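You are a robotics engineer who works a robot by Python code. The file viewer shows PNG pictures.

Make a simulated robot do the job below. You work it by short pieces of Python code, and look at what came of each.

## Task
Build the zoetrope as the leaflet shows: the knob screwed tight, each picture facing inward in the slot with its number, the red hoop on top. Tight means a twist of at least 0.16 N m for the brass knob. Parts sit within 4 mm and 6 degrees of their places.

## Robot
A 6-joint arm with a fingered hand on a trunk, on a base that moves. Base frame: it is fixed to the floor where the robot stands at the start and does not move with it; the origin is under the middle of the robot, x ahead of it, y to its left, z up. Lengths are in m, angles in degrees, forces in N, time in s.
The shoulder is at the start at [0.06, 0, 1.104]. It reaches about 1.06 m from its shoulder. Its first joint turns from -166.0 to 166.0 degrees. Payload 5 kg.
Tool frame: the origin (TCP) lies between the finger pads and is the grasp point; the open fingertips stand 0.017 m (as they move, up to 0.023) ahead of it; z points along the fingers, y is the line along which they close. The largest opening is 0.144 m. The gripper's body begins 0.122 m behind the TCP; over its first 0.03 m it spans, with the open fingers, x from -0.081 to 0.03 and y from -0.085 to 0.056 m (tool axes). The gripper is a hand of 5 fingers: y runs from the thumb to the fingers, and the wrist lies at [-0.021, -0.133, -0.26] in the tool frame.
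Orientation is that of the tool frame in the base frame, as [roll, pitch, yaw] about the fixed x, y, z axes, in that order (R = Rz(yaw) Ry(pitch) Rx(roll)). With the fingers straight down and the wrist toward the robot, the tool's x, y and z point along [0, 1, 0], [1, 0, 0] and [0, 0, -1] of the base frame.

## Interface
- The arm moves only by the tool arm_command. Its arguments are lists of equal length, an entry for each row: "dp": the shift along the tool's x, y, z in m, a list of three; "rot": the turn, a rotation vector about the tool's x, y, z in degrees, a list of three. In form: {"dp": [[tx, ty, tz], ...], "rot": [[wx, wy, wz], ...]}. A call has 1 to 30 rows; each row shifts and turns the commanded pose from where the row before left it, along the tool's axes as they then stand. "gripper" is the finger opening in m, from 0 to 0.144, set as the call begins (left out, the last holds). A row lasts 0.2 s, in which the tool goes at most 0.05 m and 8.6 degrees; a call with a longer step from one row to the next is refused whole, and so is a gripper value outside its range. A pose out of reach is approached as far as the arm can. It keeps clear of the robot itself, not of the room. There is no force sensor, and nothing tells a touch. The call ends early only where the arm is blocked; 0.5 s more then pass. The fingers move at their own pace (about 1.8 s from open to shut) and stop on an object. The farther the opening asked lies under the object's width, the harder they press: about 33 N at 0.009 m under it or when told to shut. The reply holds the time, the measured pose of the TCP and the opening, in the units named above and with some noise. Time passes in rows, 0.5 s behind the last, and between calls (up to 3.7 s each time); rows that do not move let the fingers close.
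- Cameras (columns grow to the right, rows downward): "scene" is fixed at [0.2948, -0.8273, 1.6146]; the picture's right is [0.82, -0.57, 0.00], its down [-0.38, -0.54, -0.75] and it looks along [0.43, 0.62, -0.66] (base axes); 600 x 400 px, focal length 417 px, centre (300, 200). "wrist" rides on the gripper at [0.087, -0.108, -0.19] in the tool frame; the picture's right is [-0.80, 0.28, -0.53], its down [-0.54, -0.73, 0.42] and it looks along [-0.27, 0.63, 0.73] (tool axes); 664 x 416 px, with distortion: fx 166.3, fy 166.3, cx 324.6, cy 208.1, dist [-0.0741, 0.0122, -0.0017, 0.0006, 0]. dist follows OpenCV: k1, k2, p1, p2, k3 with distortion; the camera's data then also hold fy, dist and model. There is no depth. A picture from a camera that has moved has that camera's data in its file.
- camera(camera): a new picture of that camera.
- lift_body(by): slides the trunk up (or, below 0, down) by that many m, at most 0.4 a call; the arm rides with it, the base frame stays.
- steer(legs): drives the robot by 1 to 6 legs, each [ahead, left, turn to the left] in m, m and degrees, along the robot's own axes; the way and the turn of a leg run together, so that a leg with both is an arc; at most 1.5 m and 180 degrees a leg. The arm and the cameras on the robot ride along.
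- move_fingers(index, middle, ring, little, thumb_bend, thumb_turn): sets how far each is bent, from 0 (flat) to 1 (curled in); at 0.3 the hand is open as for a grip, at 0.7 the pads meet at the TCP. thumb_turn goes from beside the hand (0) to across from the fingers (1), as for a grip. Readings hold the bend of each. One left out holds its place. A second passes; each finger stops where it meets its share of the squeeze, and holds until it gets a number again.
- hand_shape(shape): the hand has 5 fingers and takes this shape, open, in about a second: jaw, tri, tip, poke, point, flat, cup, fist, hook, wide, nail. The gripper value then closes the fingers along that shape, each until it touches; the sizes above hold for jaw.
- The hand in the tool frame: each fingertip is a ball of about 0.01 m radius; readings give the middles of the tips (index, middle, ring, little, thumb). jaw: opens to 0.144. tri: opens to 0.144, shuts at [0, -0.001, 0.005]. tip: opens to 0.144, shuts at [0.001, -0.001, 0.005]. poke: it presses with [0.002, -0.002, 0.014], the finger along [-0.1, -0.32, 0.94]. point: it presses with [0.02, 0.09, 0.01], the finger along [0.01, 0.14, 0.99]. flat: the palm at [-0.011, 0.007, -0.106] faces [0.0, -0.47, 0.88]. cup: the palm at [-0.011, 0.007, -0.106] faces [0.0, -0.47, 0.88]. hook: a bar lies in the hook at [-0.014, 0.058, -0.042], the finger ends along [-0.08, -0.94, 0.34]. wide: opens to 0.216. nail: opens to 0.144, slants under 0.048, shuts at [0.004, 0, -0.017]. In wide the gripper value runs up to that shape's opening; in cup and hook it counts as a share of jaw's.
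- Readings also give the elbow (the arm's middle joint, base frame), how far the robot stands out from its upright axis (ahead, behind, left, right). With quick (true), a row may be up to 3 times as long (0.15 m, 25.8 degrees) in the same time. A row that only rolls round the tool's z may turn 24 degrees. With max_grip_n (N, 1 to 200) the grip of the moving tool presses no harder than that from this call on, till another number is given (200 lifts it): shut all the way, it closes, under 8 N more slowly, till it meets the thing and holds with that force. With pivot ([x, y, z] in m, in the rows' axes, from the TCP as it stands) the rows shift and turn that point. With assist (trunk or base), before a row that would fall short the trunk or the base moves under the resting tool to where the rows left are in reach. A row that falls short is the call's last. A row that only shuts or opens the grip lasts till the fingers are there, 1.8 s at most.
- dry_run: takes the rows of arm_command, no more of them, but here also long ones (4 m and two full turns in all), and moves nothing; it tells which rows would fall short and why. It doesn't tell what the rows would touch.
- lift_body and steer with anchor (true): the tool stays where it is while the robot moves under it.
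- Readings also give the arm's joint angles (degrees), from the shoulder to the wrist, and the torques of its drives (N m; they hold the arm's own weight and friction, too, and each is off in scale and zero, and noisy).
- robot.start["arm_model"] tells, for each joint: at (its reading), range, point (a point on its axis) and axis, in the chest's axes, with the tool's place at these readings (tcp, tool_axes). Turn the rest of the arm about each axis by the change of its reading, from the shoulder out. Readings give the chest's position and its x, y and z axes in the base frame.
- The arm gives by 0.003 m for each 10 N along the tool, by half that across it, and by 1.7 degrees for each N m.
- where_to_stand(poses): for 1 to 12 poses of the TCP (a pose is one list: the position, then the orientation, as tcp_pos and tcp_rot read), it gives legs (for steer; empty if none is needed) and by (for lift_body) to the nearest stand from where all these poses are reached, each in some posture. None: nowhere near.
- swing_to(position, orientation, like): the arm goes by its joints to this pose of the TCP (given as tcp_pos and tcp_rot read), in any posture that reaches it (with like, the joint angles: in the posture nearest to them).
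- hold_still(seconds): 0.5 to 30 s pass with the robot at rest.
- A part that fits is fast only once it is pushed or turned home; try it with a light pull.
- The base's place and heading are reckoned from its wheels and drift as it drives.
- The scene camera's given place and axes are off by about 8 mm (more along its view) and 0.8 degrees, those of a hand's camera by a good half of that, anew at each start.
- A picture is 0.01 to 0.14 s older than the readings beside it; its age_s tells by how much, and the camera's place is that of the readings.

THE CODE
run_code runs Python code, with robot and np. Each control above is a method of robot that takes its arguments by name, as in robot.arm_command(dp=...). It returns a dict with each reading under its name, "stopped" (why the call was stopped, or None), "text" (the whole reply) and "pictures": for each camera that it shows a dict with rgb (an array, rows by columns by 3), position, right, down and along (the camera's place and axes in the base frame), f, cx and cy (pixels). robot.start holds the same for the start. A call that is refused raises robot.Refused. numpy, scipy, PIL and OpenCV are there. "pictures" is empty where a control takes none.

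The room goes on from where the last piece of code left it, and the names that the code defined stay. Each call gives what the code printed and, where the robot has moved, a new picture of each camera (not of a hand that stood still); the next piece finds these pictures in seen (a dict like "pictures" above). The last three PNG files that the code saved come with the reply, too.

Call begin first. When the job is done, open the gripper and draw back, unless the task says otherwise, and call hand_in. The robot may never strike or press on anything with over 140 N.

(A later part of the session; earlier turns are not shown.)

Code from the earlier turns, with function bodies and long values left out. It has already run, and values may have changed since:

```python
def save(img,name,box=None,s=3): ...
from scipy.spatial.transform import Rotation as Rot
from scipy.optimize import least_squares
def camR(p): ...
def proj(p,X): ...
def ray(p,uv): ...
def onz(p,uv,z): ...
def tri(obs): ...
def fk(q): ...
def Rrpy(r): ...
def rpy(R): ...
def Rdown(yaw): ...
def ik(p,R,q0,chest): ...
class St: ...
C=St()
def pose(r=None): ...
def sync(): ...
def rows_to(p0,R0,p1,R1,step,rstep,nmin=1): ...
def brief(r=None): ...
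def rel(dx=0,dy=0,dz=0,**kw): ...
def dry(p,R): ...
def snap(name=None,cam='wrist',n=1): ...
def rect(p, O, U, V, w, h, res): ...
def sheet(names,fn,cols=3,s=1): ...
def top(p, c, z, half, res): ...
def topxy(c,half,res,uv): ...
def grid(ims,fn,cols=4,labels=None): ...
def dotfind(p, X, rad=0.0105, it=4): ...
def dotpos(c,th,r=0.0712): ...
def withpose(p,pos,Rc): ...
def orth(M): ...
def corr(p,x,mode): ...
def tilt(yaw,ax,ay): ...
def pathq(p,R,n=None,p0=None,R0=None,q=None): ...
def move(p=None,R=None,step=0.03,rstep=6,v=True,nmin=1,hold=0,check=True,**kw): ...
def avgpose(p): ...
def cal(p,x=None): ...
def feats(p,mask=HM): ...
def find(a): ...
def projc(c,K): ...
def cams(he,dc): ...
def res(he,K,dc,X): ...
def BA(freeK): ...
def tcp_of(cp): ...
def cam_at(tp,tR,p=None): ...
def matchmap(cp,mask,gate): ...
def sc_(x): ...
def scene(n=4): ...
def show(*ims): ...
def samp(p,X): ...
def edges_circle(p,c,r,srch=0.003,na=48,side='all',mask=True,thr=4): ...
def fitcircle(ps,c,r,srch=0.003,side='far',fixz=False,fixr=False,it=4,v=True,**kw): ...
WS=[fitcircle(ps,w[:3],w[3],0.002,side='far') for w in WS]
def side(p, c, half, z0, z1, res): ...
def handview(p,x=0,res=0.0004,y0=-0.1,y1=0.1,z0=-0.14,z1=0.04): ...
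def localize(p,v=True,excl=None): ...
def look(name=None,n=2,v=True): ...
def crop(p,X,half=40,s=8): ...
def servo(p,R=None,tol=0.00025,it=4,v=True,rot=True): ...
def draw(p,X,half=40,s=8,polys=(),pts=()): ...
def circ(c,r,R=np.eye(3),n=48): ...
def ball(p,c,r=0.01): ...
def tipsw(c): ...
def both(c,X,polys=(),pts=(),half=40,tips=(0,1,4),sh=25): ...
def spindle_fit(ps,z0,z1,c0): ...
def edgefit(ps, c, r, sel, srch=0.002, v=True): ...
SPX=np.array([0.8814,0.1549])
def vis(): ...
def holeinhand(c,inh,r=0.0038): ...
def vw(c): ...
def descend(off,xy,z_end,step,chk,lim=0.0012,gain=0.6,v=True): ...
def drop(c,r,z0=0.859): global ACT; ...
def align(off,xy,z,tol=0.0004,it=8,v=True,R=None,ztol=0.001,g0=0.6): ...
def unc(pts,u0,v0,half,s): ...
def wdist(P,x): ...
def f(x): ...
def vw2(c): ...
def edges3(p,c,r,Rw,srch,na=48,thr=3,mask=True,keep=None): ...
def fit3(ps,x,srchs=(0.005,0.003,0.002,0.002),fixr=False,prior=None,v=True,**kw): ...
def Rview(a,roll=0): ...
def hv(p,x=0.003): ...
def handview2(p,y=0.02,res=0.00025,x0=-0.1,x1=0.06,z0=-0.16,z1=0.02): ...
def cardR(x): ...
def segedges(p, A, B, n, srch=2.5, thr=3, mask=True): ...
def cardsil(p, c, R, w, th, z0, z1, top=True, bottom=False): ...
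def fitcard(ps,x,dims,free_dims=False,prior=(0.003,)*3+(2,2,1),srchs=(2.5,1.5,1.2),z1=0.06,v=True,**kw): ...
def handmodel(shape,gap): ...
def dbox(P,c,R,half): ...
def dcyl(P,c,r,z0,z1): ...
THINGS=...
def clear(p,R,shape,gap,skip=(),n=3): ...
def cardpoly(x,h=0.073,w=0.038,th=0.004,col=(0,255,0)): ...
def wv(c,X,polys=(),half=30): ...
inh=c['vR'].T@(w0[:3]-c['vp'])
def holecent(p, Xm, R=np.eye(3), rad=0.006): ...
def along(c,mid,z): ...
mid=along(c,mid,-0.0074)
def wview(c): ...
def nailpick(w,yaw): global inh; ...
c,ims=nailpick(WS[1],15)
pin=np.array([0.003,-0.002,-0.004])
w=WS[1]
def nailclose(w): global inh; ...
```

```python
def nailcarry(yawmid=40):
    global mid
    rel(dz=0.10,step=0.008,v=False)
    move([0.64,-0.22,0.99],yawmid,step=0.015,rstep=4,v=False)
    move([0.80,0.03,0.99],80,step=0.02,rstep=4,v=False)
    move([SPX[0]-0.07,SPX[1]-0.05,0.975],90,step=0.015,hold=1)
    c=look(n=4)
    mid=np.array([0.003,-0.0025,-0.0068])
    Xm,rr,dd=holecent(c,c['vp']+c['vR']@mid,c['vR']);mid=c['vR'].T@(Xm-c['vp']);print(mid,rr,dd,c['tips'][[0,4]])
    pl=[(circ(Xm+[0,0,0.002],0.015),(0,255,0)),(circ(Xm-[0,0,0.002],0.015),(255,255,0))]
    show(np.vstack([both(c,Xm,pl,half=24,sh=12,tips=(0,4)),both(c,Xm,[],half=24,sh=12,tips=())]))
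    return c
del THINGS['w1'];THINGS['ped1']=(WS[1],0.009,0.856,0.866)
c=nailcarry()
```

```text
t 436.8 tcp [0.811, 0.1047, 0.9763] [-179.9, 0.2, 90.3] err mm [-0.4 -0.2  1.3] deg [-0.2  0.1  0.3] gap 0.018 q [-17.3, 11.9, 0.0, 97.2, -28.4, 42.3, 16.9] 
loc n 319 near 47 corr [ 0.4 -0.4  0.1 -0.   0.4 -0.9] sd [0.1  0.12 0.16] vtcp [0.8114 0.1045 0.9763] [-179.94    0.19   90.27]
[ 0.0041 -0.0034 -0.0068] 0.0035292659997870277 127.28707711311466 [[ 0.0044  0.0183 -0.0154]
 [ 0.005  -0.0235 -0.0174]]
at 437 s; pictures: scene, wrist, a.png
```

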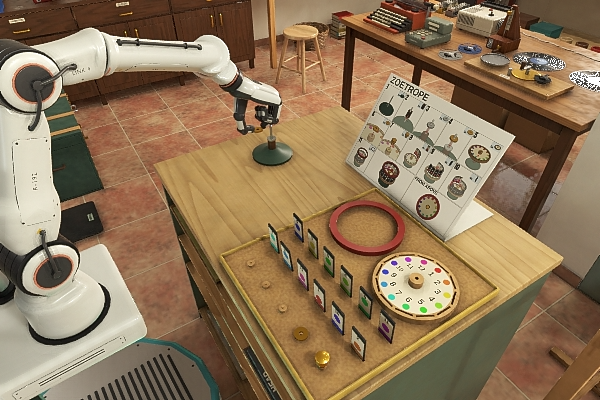

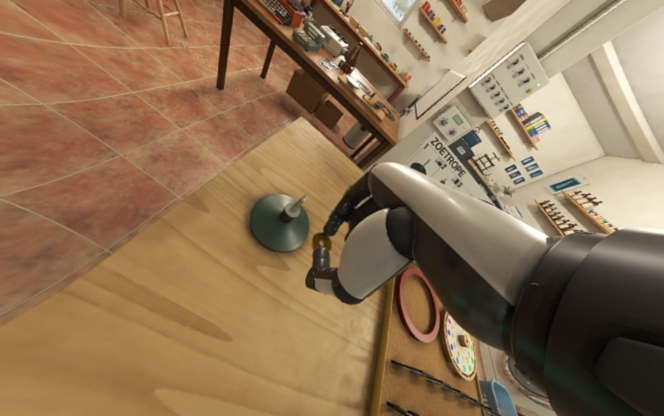

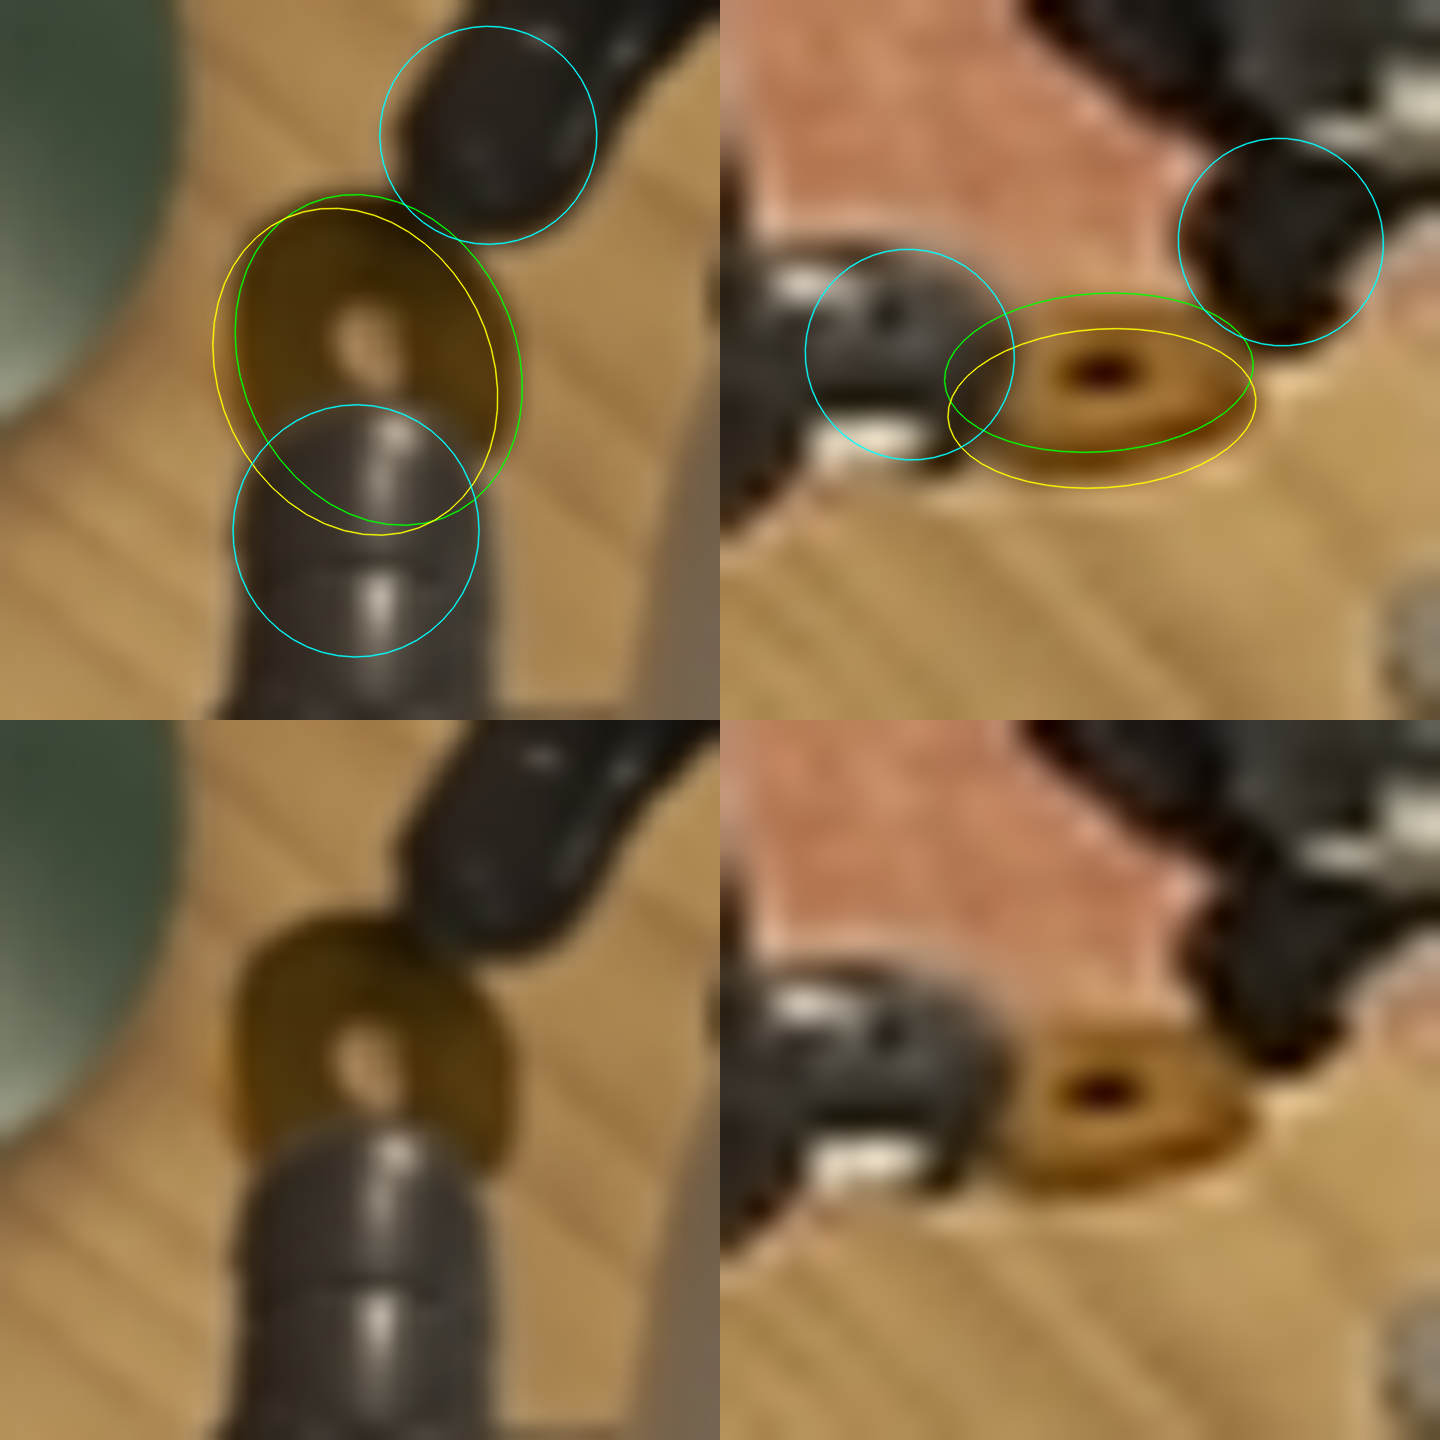

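```python
mid=np.array([0.004,-0.0031,-0.0068])
def thread_washer():
    move(np.r_[SPX,0.972]-C.R@mid,step=0.01,hold=1)
    c=align(mid,SPX,0.9655,tol=0.0006,it=12,g0=0.5,v=False)
    ims=[wview(c)]
    c=descend(mid,SPX,0.956,0.003,lambda c:np.zeros(3),gain=0.5)
    ims.append(wview(c));print(c['tips'][[0,4]])
    show(np.hstack(ims));return c
c=thread_washer()
```

```text
t 439.0 tcp [0.8852, 0.1492, 0.9663] [179.8, 0.2, 90.2] err mm [ 0.7 -1.7  1.1] deg [-0.2 -0.2  0.2] gap 0.0188 q [-19.3, 25.6, 0.0, 79.8, -30.2, 46.8, 16.9] 
  align 1 err [ 0.41 -0.04  0.67] [0. 0. 0.]
z 0.9620 xy [0.4 0.2] lag [-0.6  0.5 -1. ] shift [0. 0. 0.] tipz [-15.4 -80.7 -18.3] T -32.68 -17.72
z 0.9587 xy [-0.3 -0.2] lag [-0.1  0.8 -0.8] shift [0. 0. 0.] tipz [-15.4 -80.7 -18.3] T -32.47 -18.47
z 0.9555 xy [-0.5  0.8] lag [ 0.3 -0.  -0.3] shift [0. 0. 0.] tipz [-15.4 -80.7 -18.3] T -33.22 -17.36
[[ 0.0044  0.0183 -0.0154]
 [ 0.0037 -0.0236 -0.0183]]
at 442 s; pictures: scene, wrist, a.png
```

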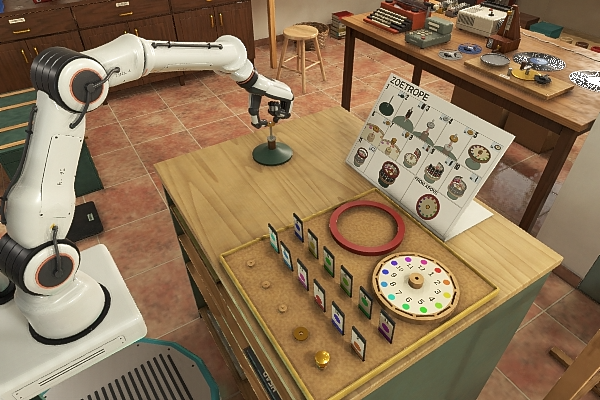

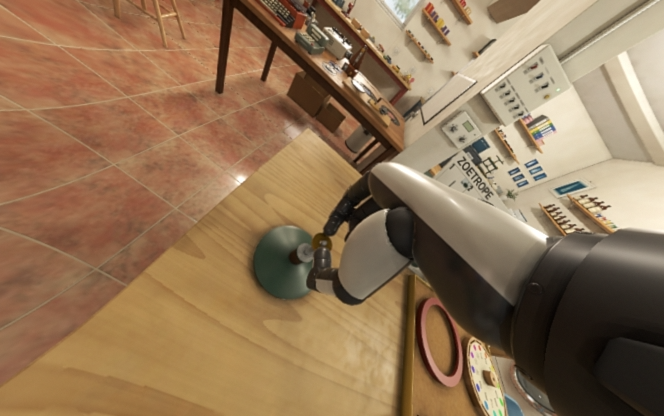

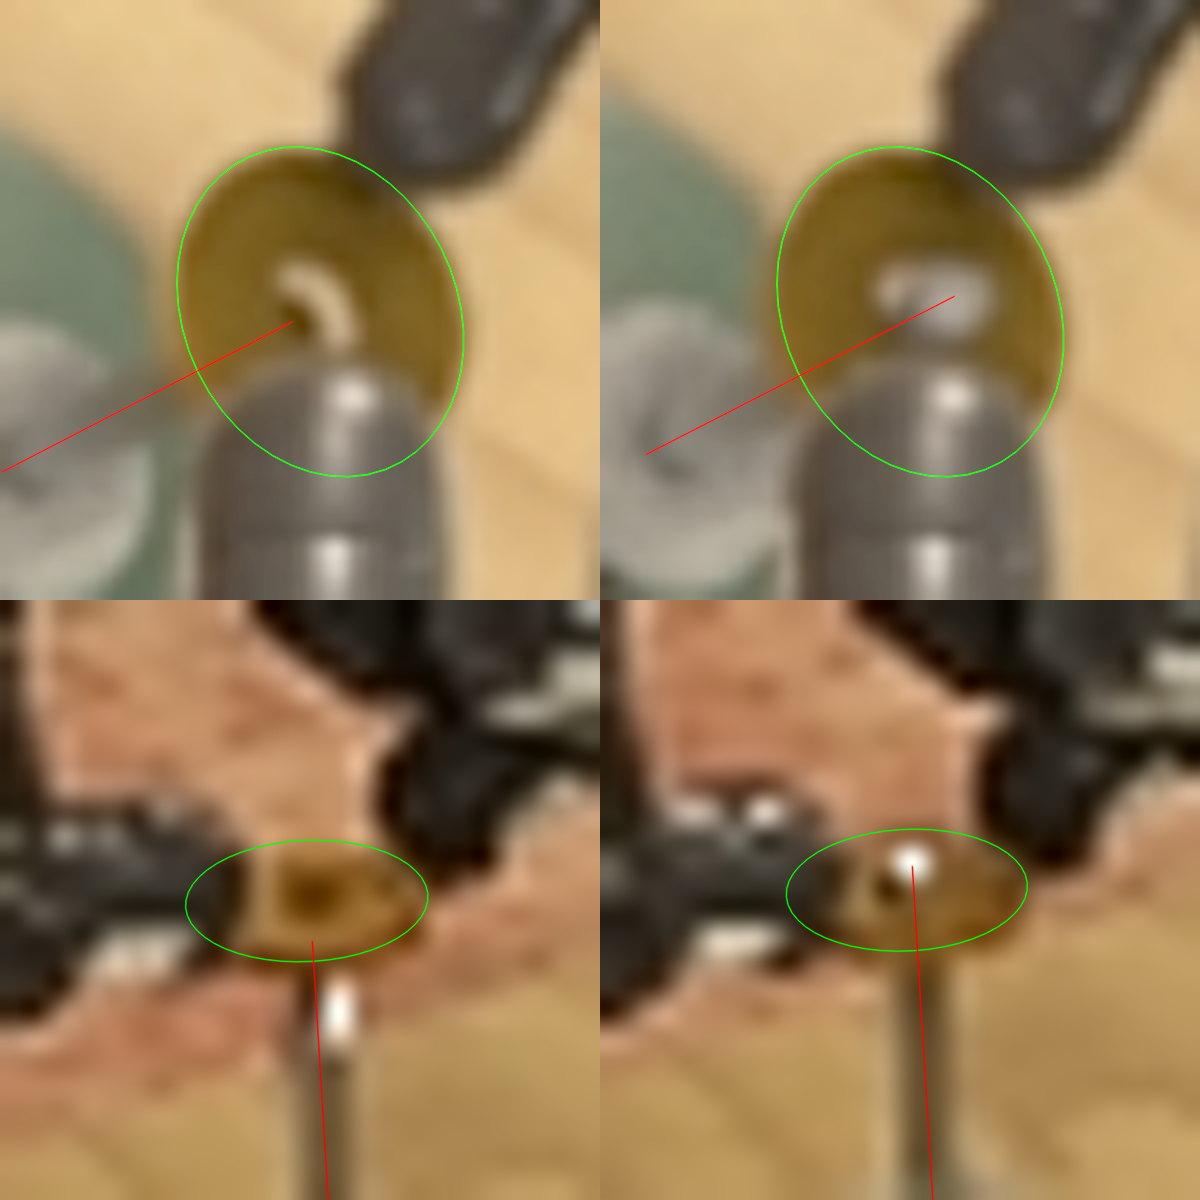

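```python
c=descend(mid,SPX,0.9115,0.006,lambda c:np.zeros(3),gain=0.5)
ims=[wview(c)]
move(gripper=0.044,hold=5)
c=look();ims.append(wview(c))
move([C.p[0],C.p[1],0.985],step=0.015)
c=look('a_w1');s=scene(6)
move([0.80,0.03,0.99],80,hold=1);c2=look('a_w1b',n=3)
print(fitcircle([c,c2],np.r_[SPX,0.909],0.015,0.002,side='far'))
show(np.hstack(ims),np.hstack([side(p,SPX,0.03,0.86,0.97,0.00015) for p in (c,c2,s)]))
```

```text
z 0.9493 xy [-0.2  0.7] lag [ 0.3 -0.4 -0.1] shift [0. 0. 0.] tipz [-15.4 -80.7 -18.2] T -32.39 -17.21
z 0.9436 xy [-0.4 -0.1] lag [ 0.6  0.1 -0.4] shift [0. 0. 0.] tipz [-15.4 -80.7 -18.2] T -32.9 -17.65
z 0.9379 xy [-0.3  0.5] lag [ 0.7 -0.5 -0.7] shift [0. 0. 0.] tipz [-15.4 -80.7 -18.2] T -32.46 -17.62
z 0.9320 xy [-0.1 -0.5] lag [ 0.6  0.3 -0.8] shift [0. 0. 0.] tipz [-15.4 -80.7 -18.2] T -32.47 -17.74
z 0.9257 xy [-0.6 -0.1] lag [ 1.2  0.1 -0.4] shift [0. 0. 0.] tipz [-15.4 -80.7 -18.2] T -33.29 -17.01
z 0.9202 xy [ 0. -0.] lag [ 0.8  0.1 -1. ] shift [0. 0. 0.] tipz [-15.4 -80.7 -18.2] T -32.5 -17.51
z 0.9142 xy [ 0.5 -0.1] lag [ 0.4  0.1 -1. ] shift [0. 0. 0.] tipz [-15.5 -80.7 -18.2] T -32.45 -18.03
z 0.9115 xy [ 0.6 -0.1] lag [ 0.   0.2 -1. ] shift [0. 0. 0.] tipz [-15.5 -80.7 -18.2] T -32.65 -17.78
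t 451.2 tcp [0.8842, 0.1505, 0.905] [179.7, 0.1, 90.2] err mm [-1.  -0.5  1.3] deg [-0.1 -0.3  0.2] gap 0.0424 q [-19.4, 28.2, 0.0, 84.9, -31.4, 38.3, 23.9] 
loc n 202 near 24 corr [ 0.1 -0.  -0.3 -0.3  1.   0.6] sd [0.14 0.18 0.17] vtcp [0.885  0.1508 0.9045] [179.73   0.1   90.28]
t 452.8 tcp [0.8844, 0.1522, 0.9853] [179.7, 0.1, 90.2] err mm [-0.8  1.2  0.3] deg [-0.1 -0.3  0.2] gap 0.0424 q [-19.5, 25.0, 0.0, 77.9, -30.3, 49.5, 15.4] 
loc n 302 near 26 corr [-0.  -0.8  0.2 -0.8  0.3  0.7] sd [0.12 0.14 0.19] vtcp [0.8847 0.1509 0.9866] [179.65   0.09  90.28]
t 454.3 tcp [0.8002, 0.0297, 0.989] [-179.9, 0.0, 80.1] err mm [ 0.2 -0.3 -1. ] deg [0.02 0.1  0.1 ] gap 0.0427 q [-11.9, 7.5, 0.0, 100.8, -32.5, 45.0, 22.6] 
loc n 258 near 68 corr [ 0.3 -0.3  0.7 -1.   0.2  0.5] sd [0.11 0.11 0.14] vtcp [0.8006 0.03   0.9897] [-179.89   -0.01   80.17]
circle [0.8822 0.1547 0.9077 0.0151] n 38 med px 0.21
[0.8822 0.1547 0.9077 0.0151]
at 454 s; pictures: scene, wrist, a.png, b.png
```

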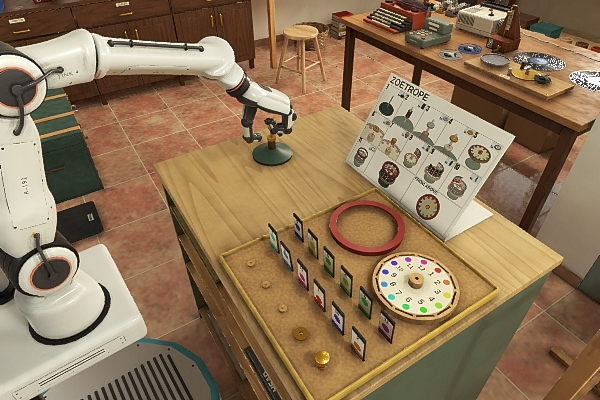

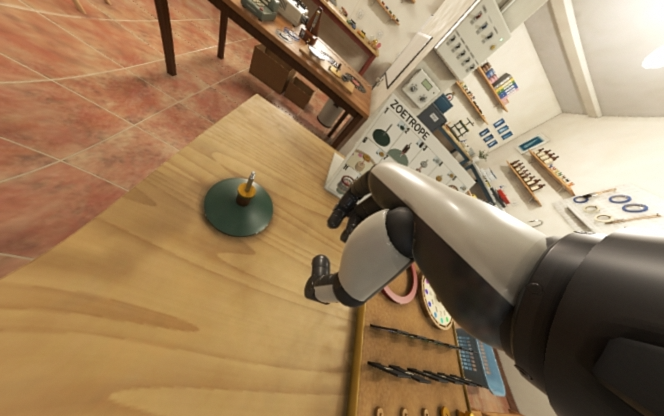

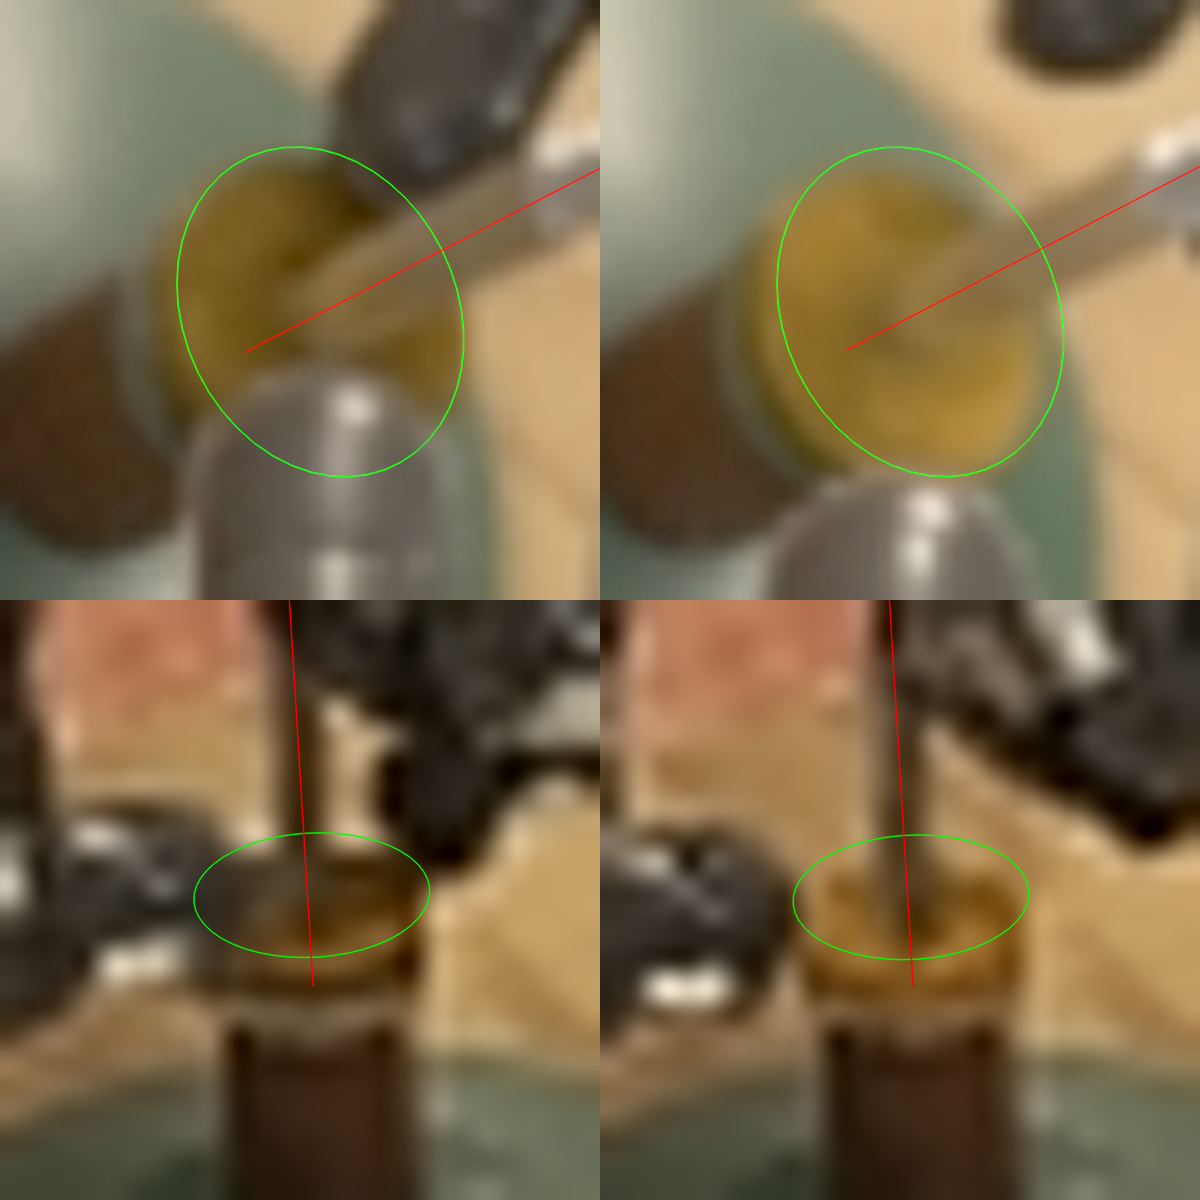

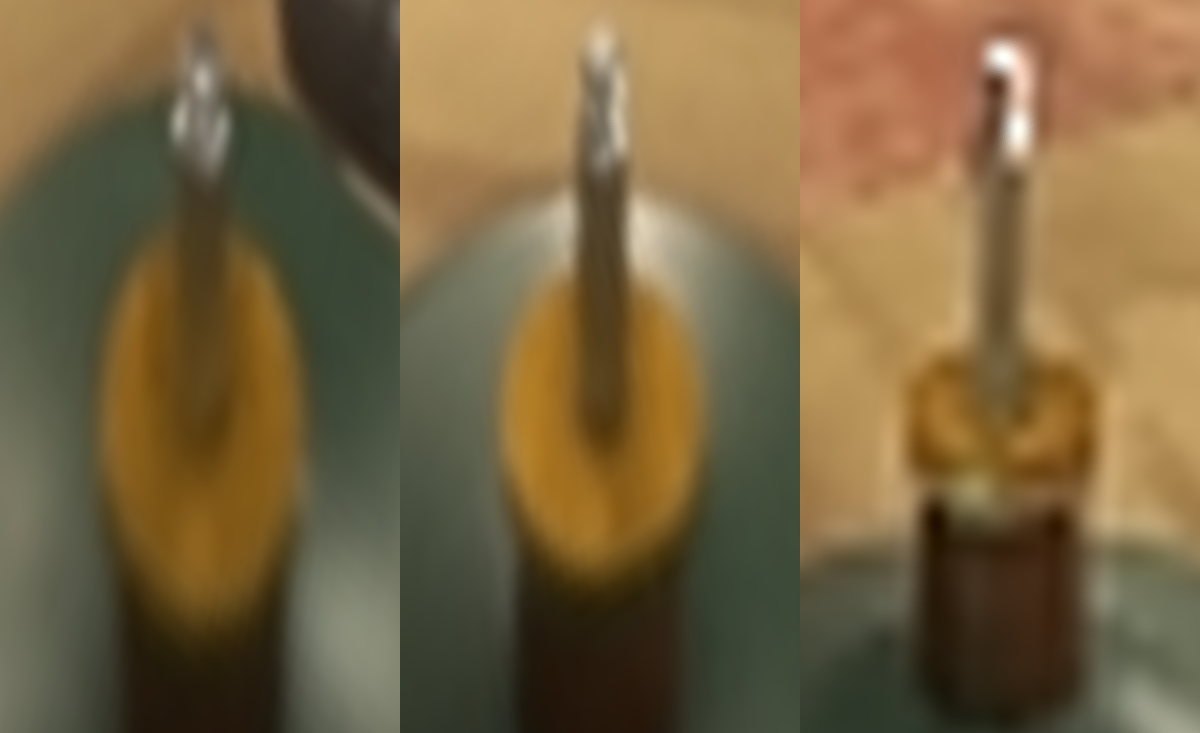

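```python
move([0.80,-0.2,1.0],85,v=False)
r=robot.hand_shape(shape='tri');C.last=r
HB=np.array([0.8317,-0.5011,0.892])
Rg=tilt(85,-1.5,0);gc=np.array([0,-0.0018,0.005])
move(np.r_[HB[:2],0.97]-Rg@gc,Rg,gripper=0.046,hold=2)
move(np.r_[HB[:2],0.915]-Rg@gc,step=0.015,hold=1)
c=align(gc,HB[:2],0.908,tol=0.0008,R=Rg,it=4,v=False)
c=descend(gc,HB[:2],0.8905,0.006,lambda c:np.zeros(3))
c=descend(gc,HB[:2],0.887,0.0012,lambda c:np.zeros(3))
print(tipsw(c)[[0,1,4]]-HB)
show(both(c,HB,[(circ(HB,0.016),(0,255,0))],half=30,sh=24))
```

```text
t 461.9 tcp [0.8321, -0.4996, 0.9782] [178.5, 0.3, 85.3] err mm [-1.3  1.6  3.2] deg [-0.3   0.03  0.3 ] gap 0.0464 q [41.2, 39.2, 0.0, 57.8, 10.4, 62.7, -64.2] 
t 463.1 tcp [0.8339, -0.499, 0.9226] [178.5, 0.2, 85.3] err mm [0.5 2.2 2.6] deg [-0.2   0.02  0.3 ] gap 0.0464 q [41.1, 40.4, 0.0, 63.5, 15.4, 55.3, -66.1] 
  align 1 err [-0.29 -0.32  0.92] [ 0.12 -0.06 -0.36]
z 0.9016 xy [0.6 0. ] lag [-1.2 -1.4 -1.7] shift [0. 0. 0.] tipz [5.7 4.6 4.4] T -37.69 -17.55
z 0.8964 xy [0.3 0.2] lag [-1.2 -1.6 -2.5] shift [0. 0. 0.] tipz [5.7 4.6 4.4] T -38.13 -17.2
z 0.8898 xy [ 0.5 -0.7] lag [-1.6 -0.8 -1.8] shift [0. 0. 0.] tipz [5.7 4.6 4.4] T -37.69 -17.36
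z 0.8885 xy [ 0.2 -0.3] lag [-1.5 -0.7 -1.8] shift [0. 0. 0.] tipz [5.7 4.6 4.4] T -37.13 -17.33
z 0.8878 xy [-0.3  0.2] lag [-1.1 -1.1 -2.3] shift [0. 0. 0.] tipz [5.7 4.6 4.4] T -36.85 -18.09
z 0.8877 xy [ 0.8 -1.1] lag [-2.  0. -3.] shift [0. 0. 0.] tipz [5.7 4.6 4.4] T -36.87 -17.55
[[ 0.0365  0.008  -0.0042]
 [ 0.0339 -0.0172 -0.003 ]
 [-0.0315  0.002  -0.0046]]
at 468 s; pictures: scene, wrist, a.png
```

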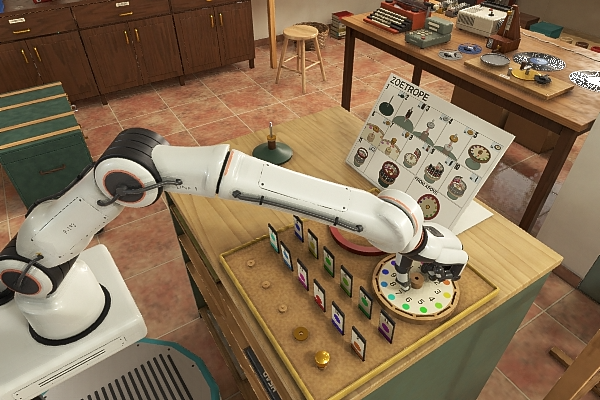

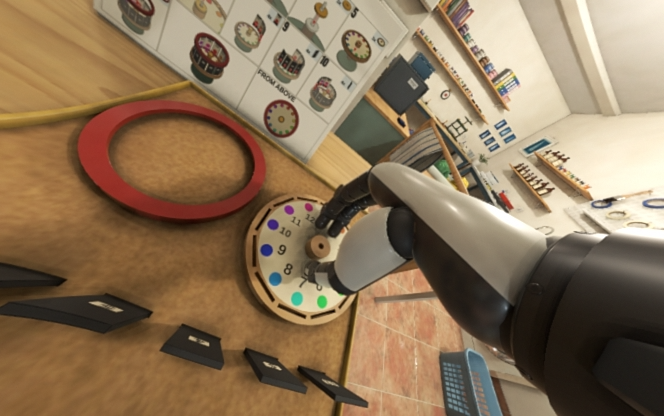

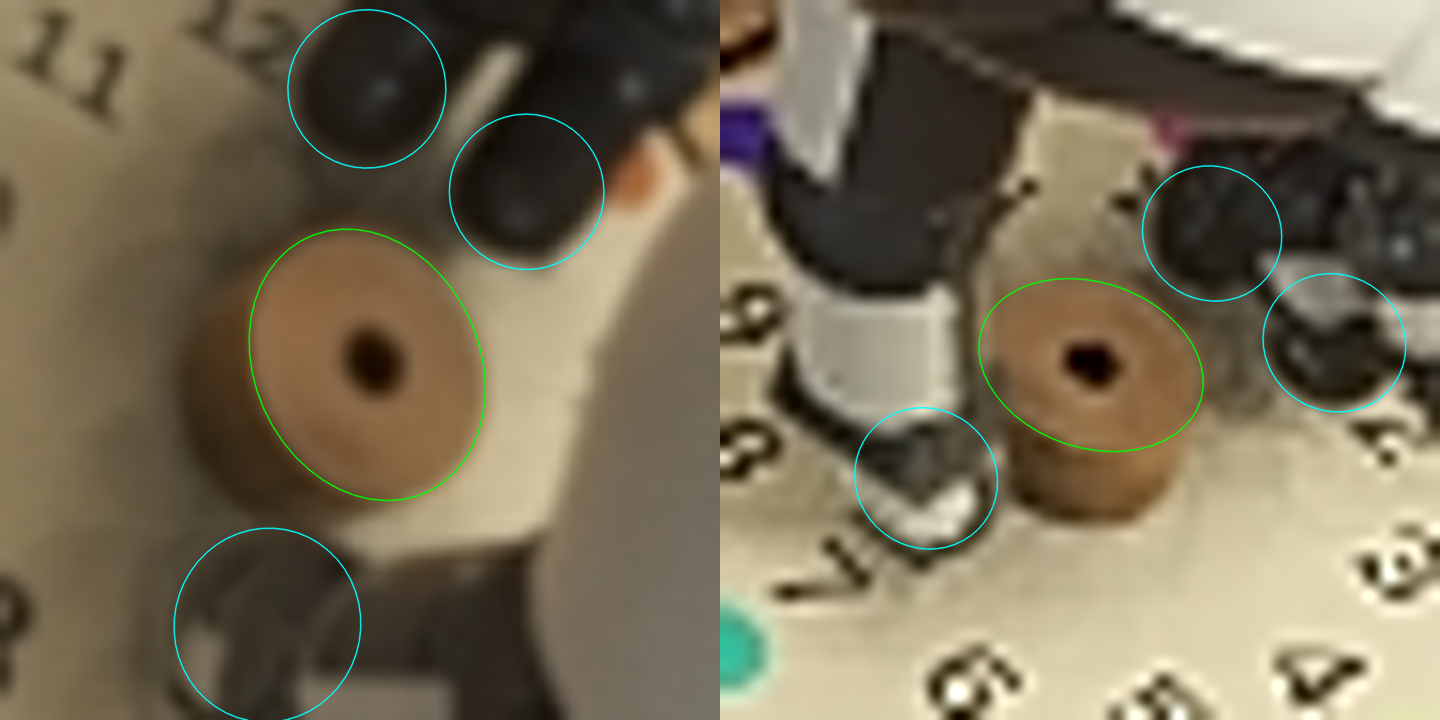

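```python
RD=0.06955
def discR(x): return Rot.from_rotvec([x[4],x[5],0]).as_matrix()@Rot.from_euler('z',x[3],degrees=True).as_matrix()
def discdots(x):
    a=np.radians(-30*np.arange(12));return x[:3]+np.stack([RD*np.cos(a),RD*np.sin(a),0*a],1)@discR(x).T
def discfit(ps,x,prior=(0.003,0.003,0.003,5,0.03,0.03),v=True,use=None):
    x=np.array(x,float);xp=x.copy()
    for it in range(2):
        ob=[]
        for p in ps:
            for k,X in enumerate(discdots(x)):
                if use is not None and k+1 not in use: continue
                o=dotfind(p,X)
                if o and np.linalg.norm(o[1]-X)<0.006: ob.append((p,k,o[0]))
        s=least_squares(lambda x:np.r_[np.concatenate([(proj(p,discdots(x)[k])[0]-u)/0.12 for p,k,u in ob]),(x-xp)/prior],x,loss='cauchy',f_scale=2,x_scale=[0.001]*3+[1,0.01,0.01]);x=s.x
    if v: print('disc',x[:3].round(4),'th %.2f'%x[3],'tilt',np.degrees(x[4:]).round(2),[k+1 for p,k,u in ob],'med',(np.median(abs(s.fun))*0.12).round(2))
    return x
drop(HB,0.10)
XD=discfit([c,C.s],[0.8317,-0.5011,0.8746,-4.3,0,0])
move(gripper=0.0,max_grip_n=20,hold=8)
c=look();XD=discfit([c],XD);print(c['tips'][[0,1,4]],c['vR'].T@(XD[:3]-c['vp']))
dh=c['vR'].T@(XD[:3]-c['vp'])
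rel(dz=0.008,step=0.002,hold=1)
for k in range(3):
    c=look(v=False);XD=discfit([c],np.r_[c['vp']+c['vR']@dh,XD[3:]]);print(c['tips'][[0,1,4]].ravel(),c['vR'].T@(XD[:3]-c['vp']),C.last['joint torques'])
    C.last=robot.hold_still(seconds=4)
Xt=XD[:3]+discR(XD)[:,2]*0.0174
show(both(c,Xt,[(circ(Xt,0.016),(0,255,0))],half=30,sh=24))
```

```text
disc [ 0.8317 -0.5013  0.8746] th -4.41 tilt [-0.11  0.15] [6, 7, 8, 9, 10, 11, 12, 3, 4, 5, 6, 7, 8] med 0.03
t 471.3 tcp [0.8348, -0.5035, 0.8927] [178.2, 0.1, 85.3] err mm [ 2.7 -1.3  3. ] deg [-0.13 -0.29  0.3 ] gap 0.0169 q [41.3, 41.8, 0.0, 65.5, 18.2, 51.9, -67.9] 
loc n 298 near 136 corr [-0.1  0.9 -0.8  1.1  0.9  1.5] sd [0.09 0.08 0.07] vtcp [ 0.8342 -0.5023  0.8927] [178.32   0.16  85.38]
disc [ 0.832  -0.5008  0.8743] th -4.68 tilt [0.21 0.44] [6, 7, 8, 9, 10, 11, 12] med 0.02
[[ 0.0122  0.0147  0.006 ]
 [-0.0136  0.0142  0.0052]
 [ 0.     -0.0223  0.0039]] [ 0.0014 -0.0028  0.0184]
t 472.5 tcp [0.8315, -0.5022, 0.8995] [178.5, 0.3, 85.3] err mm [-0.6  0.   1.8] deg [-0.3   0.03  0.3 ] gap 0.0164 q [41.2, 41.3, 0.0, 65.3, 17.5, 52.6, -67.4] 
disc [ 0.8313 -0.4988  0.8802] th -4.75 tilt [3.47 2.11] [6, 7, 8, 9, 10, 11, 12] med 0.03
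[ 0.0117  0.0156  0.006  -0.0125  0.0145  0.0046 -0.0007 -0.0209  0.0036] [ 0.0024 -0.0028  0.0187] [-2.04, -39.01, -0.48, -19.35, 1.68, -0.74, 0.24]
disc [ 0.8307 -0.4989  0.8799] th -7.51 tilt [3.04 2.73] [6, 7, 8, 9, 10, 11, 12] med 0.05
[ 0.0128  0.0152  0.0062 -0.0132  0.0128  0.0047  0.001  -0.0223  0.0032] [ 0.0026 -0.0029  0.019 ] [-2.29, -39.79, -0.24, -18.68, 1.76, -0.94, 0.18]
disc [ 0.8308 -0.499   0.88  ] th -7.51 tilt [3.47 2.08] [6, 7, 8, 9, 10, 11, 12] med 0.04
[ 0.0117  0.0153  0.006  -0.0132  0.0128  0.0047  0.001  -0.0223  0.0032] [ 0.0024 -0.003   0.019 ] [-1.98, -39.45, -0.37, -18.75, 1.66, -0.84, 0.19]
at 485 s; pictures: scene, wrist, a.png
```

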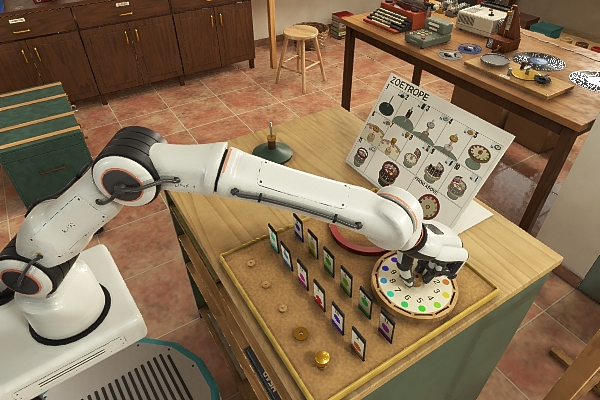

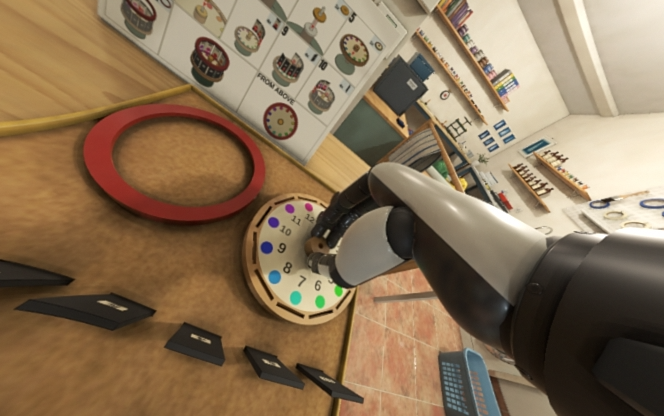

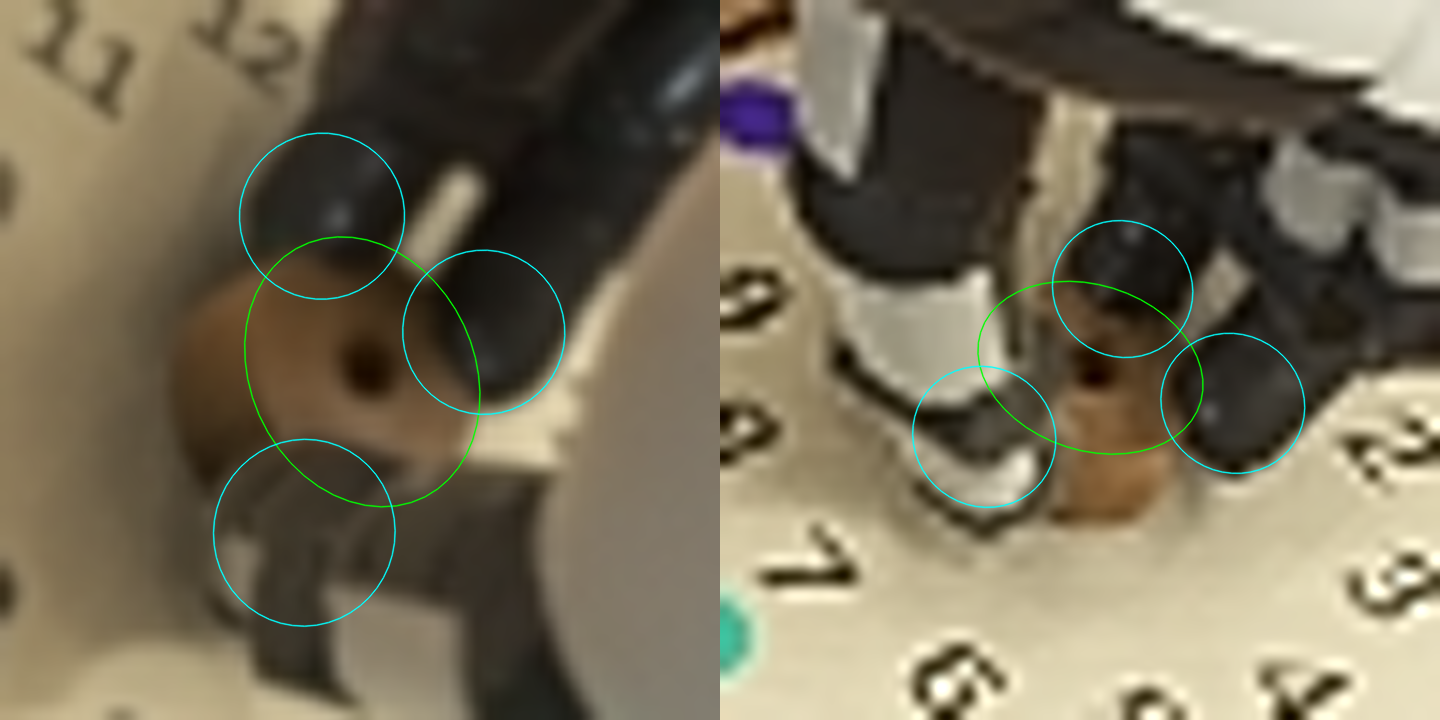

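```python
def dcheck(n=2):
    global XD,dh,dR
    c=look(n=n,v=False)
    Rp=c['vR']@dR;th=np.degrees(np.arctan2(Rp[1,0],Rp[0,0]));nz=Rp[:,2]
    XD=discfit([c],np.r_[c['vp']+c['vR']@dh,th,-nz[1],nz[0]],prior=(0.003,0.003,0.003,5,0.05,0.05))
    dh=c['vR'].T@(XD[:3]-c['vp']);dR=c['vR'].T@discR(XD)
    print('   dh',(dh*1000).round(1),'n in tool',np.degrees(dR[:2,2]).round(2),'tips',(c['tips'][[0,1,4]].ravel()*1000).round(1),C.last['joint torques'][1])
    return c
dh=c['vR'].T@(XD[:3]-c['vp']);dR=c['vR'].T@discR(XD)
for k in range(3):
    rel(dz=0.004,step=0.002,hold=1,v=False);c=dcheck()
for k in range(3):
    C.last=robot.hold_still(seconds=4);c=dcheck()
```

```text
disc [ 0.8313 -0.4994  0.8838] th -4.55 tilt [5.18 3.35] [6, 7, 8, 9, 10, 11, 12] med 0.03
   dh [ 1.8 -3.3 18.8] n in tool [-5.03  5.26] tips [ 12.   14.6   5.5 -13.2  12.8   4.7  -0.3 -21.5   2.9] -38.94
disc [ 0.8319 -0.4989  0.8886] th -6.67 tilt [5.66 2.63] [6, 7, 8, 9, 10, 11, 12] med 0.04
   dh [ 2.6 -3.6 18.6] n in tool [-5.58  4.55] tips [ 11.6  15.    5.3 -13.2  12.8   4.7  -0.5 -23.4   4.1] -39.65
disc [ 0.8321 -0.4983  0.8928] th -6.76 tilt [5.55 2.49] [6, 7, 8, 9, 10, 11, 12] med 0.02
   dh [ 2.6 -3.6 18.6] n in tool [-5.47  4.46] tips [ 11.6  15.    5.3 -13.2  12.8   4.7  -0.5 -23.4   4.1] -39.45
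disc [ 0.8319 -0.4982  0.8924] th -6.74 tilt [5.54 2.52] [6, 7, 8, 9, 10, 11, 12] med 0.03
   dh [ 2.6 -3.6 18.5] n in tool [-5.47  4.45] tips [ 11.6  15.    5.3 -13.2  12.8   4.7  -0.5 -23.4   4.1] -39.55
disc [ 0.8324 -0.4983  0.8914] th -6.60 tilt [5.5  2.18] [6, 7, 8, 9, 10, 11, 12] med 0.03
   dh [ 2.5 -3.1 19.5] n in tool [-5.44  4.11] tips [ 12.4  14.    5.2 -14.   12.9   4.6  -0.5 -23.4   4.1] -39.5
disc [ 0.8324 -0.4975  0.8915] th -4.78 tilt [7.82 2.35] [6, 7, 8, 9, 10, 11, 12] med 0.03
   dh [ 3.3 -3.2 19.4] n in tool [-7.73  4.46] tips [ 12.4  14.    5.2 -12.7  14.6   5.3  -0.5 -23.4   4.1] -39.49
at 499 s; pictures: scene, wrist
```

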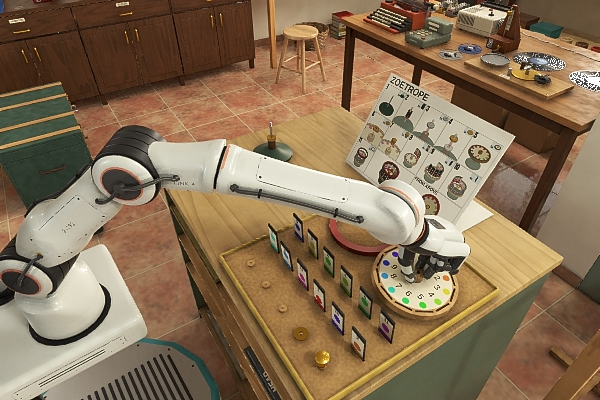

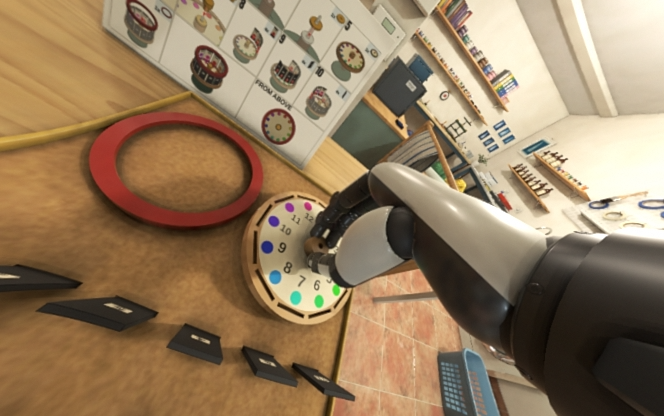

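```python
for k in range(5):
    dz=-min(0.004,XD[2]-0.8748)
    rel(dz=dz,step=0.002,hold=1,v=False);c=dcheck()
    if XD[2]<0.8755: break
move(gripper=0.046,hold=5)
rel(dz=0.05,step=0.015,hold=1)
c=look();XD=discfit([c,scene(3)],np.r_[XD[:2],0.8746,XD[3],0,0])
```

```text
disc [ 0.8319 -0.4986  0.8885] th -6.14 tilt [7.71 2.7 ] [6, 7, 8, 9, 10, 11, 12] med 0.04
   dh [ 3.5 -3.2 19.4] n in tool [-7.6  4.8] tips [ 13.3  15.1   5.2 -12.7  14.6   5.3   0.1 -21.7   4.6] -39.29
disc [ 0.8309 -0.4983  0.884 ] th -6.27 tilt [6.   2.93] [6, 7, 8, 9, 10, 11, 12] med 0.02
   dh [ 3.4 -3.4 19.5] n in tool [-5.94  4.93] tips [ 13.3  15.1   5.2 -12.7  14.6   5.3   1.1 -22.9   3.3] -39.62
disc [ 0.8314 -0.4992  0.8808] th -7.06 tilt [4.11 2.17] [6, 7, 8, 9, 10, 11, 12] med 0.03
   dh [ 3.3 -3.5 19.5] n in tool [-4.23  4.09] tips [ 13.3  15.1   5.2 -13.2  13.5   4.4   1.1 -22.9   3.3] -38.58
disc [ 0.832  -0.4991  0.8764] th -7.84 tilt [1.79 1.38] [6, 7, 8, 9, 10, 11, 12] med 0.05
   dh [ 3.1 -3.7 19.6] n in tool [-2.1   3.22] tips [ 12.7  13.1   4.6 -13.   11.8   3.9   1.1 -22.9   3.3] -37.49
disc [ 0.8322 -0.4996  0.8751] th -7.71 tilt [0.93 0.93] [6, 7, 8, 9, 10, 11, 12] med 0.04
   dh [ 2.9 -3.9 19.4] n in tool [-1.28  2.68] tips [ 14.3  14.1   4.6 -13.   11.8   3.9   1.4 -23.5   3.6] -37.7
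t 505.2 tcp [0.8347, -0.503, 0.8937] [178.5, 0.3, 85.2] err mm [ 2.6 -0.8  1.6] deg [-0.3   0.03  0.2 ] gap 0.0476 q [41.2, 42.0, 0.0, 64.9, 17.8, 52.3, -67.5] 
t 506.4 tcp [0.8333, -0.5023, 0.9455] [178.5, 0.3, 85.2] err mm [ 1.2 -0.1  3.4] deg [-0.3   0.03  0.2 ] gap 0.0476 q [41.3, 40.0, 0.0, 61.0, 13.2, 58.5, -65.4] 
loc n 383 near 177 corr [-0.8 -0.5 -0.3 -1.   0.7 -0.2] sd [0.08 0.07 0.07] vtcp [ 0.8328 -0.5023  0.9451] [178.46   0.19  85.35]
disc [ 0.8317 -0.4995  0.8746] th -7.27 tilt [0.06 0.15] [2, 5, 6, 7, 8, 9, 10, 11, 12, 1, 2, 3, 4, 5, 6, 7, 8, 12] med 0.02
at 506 s; pictures: scene, wrist
```

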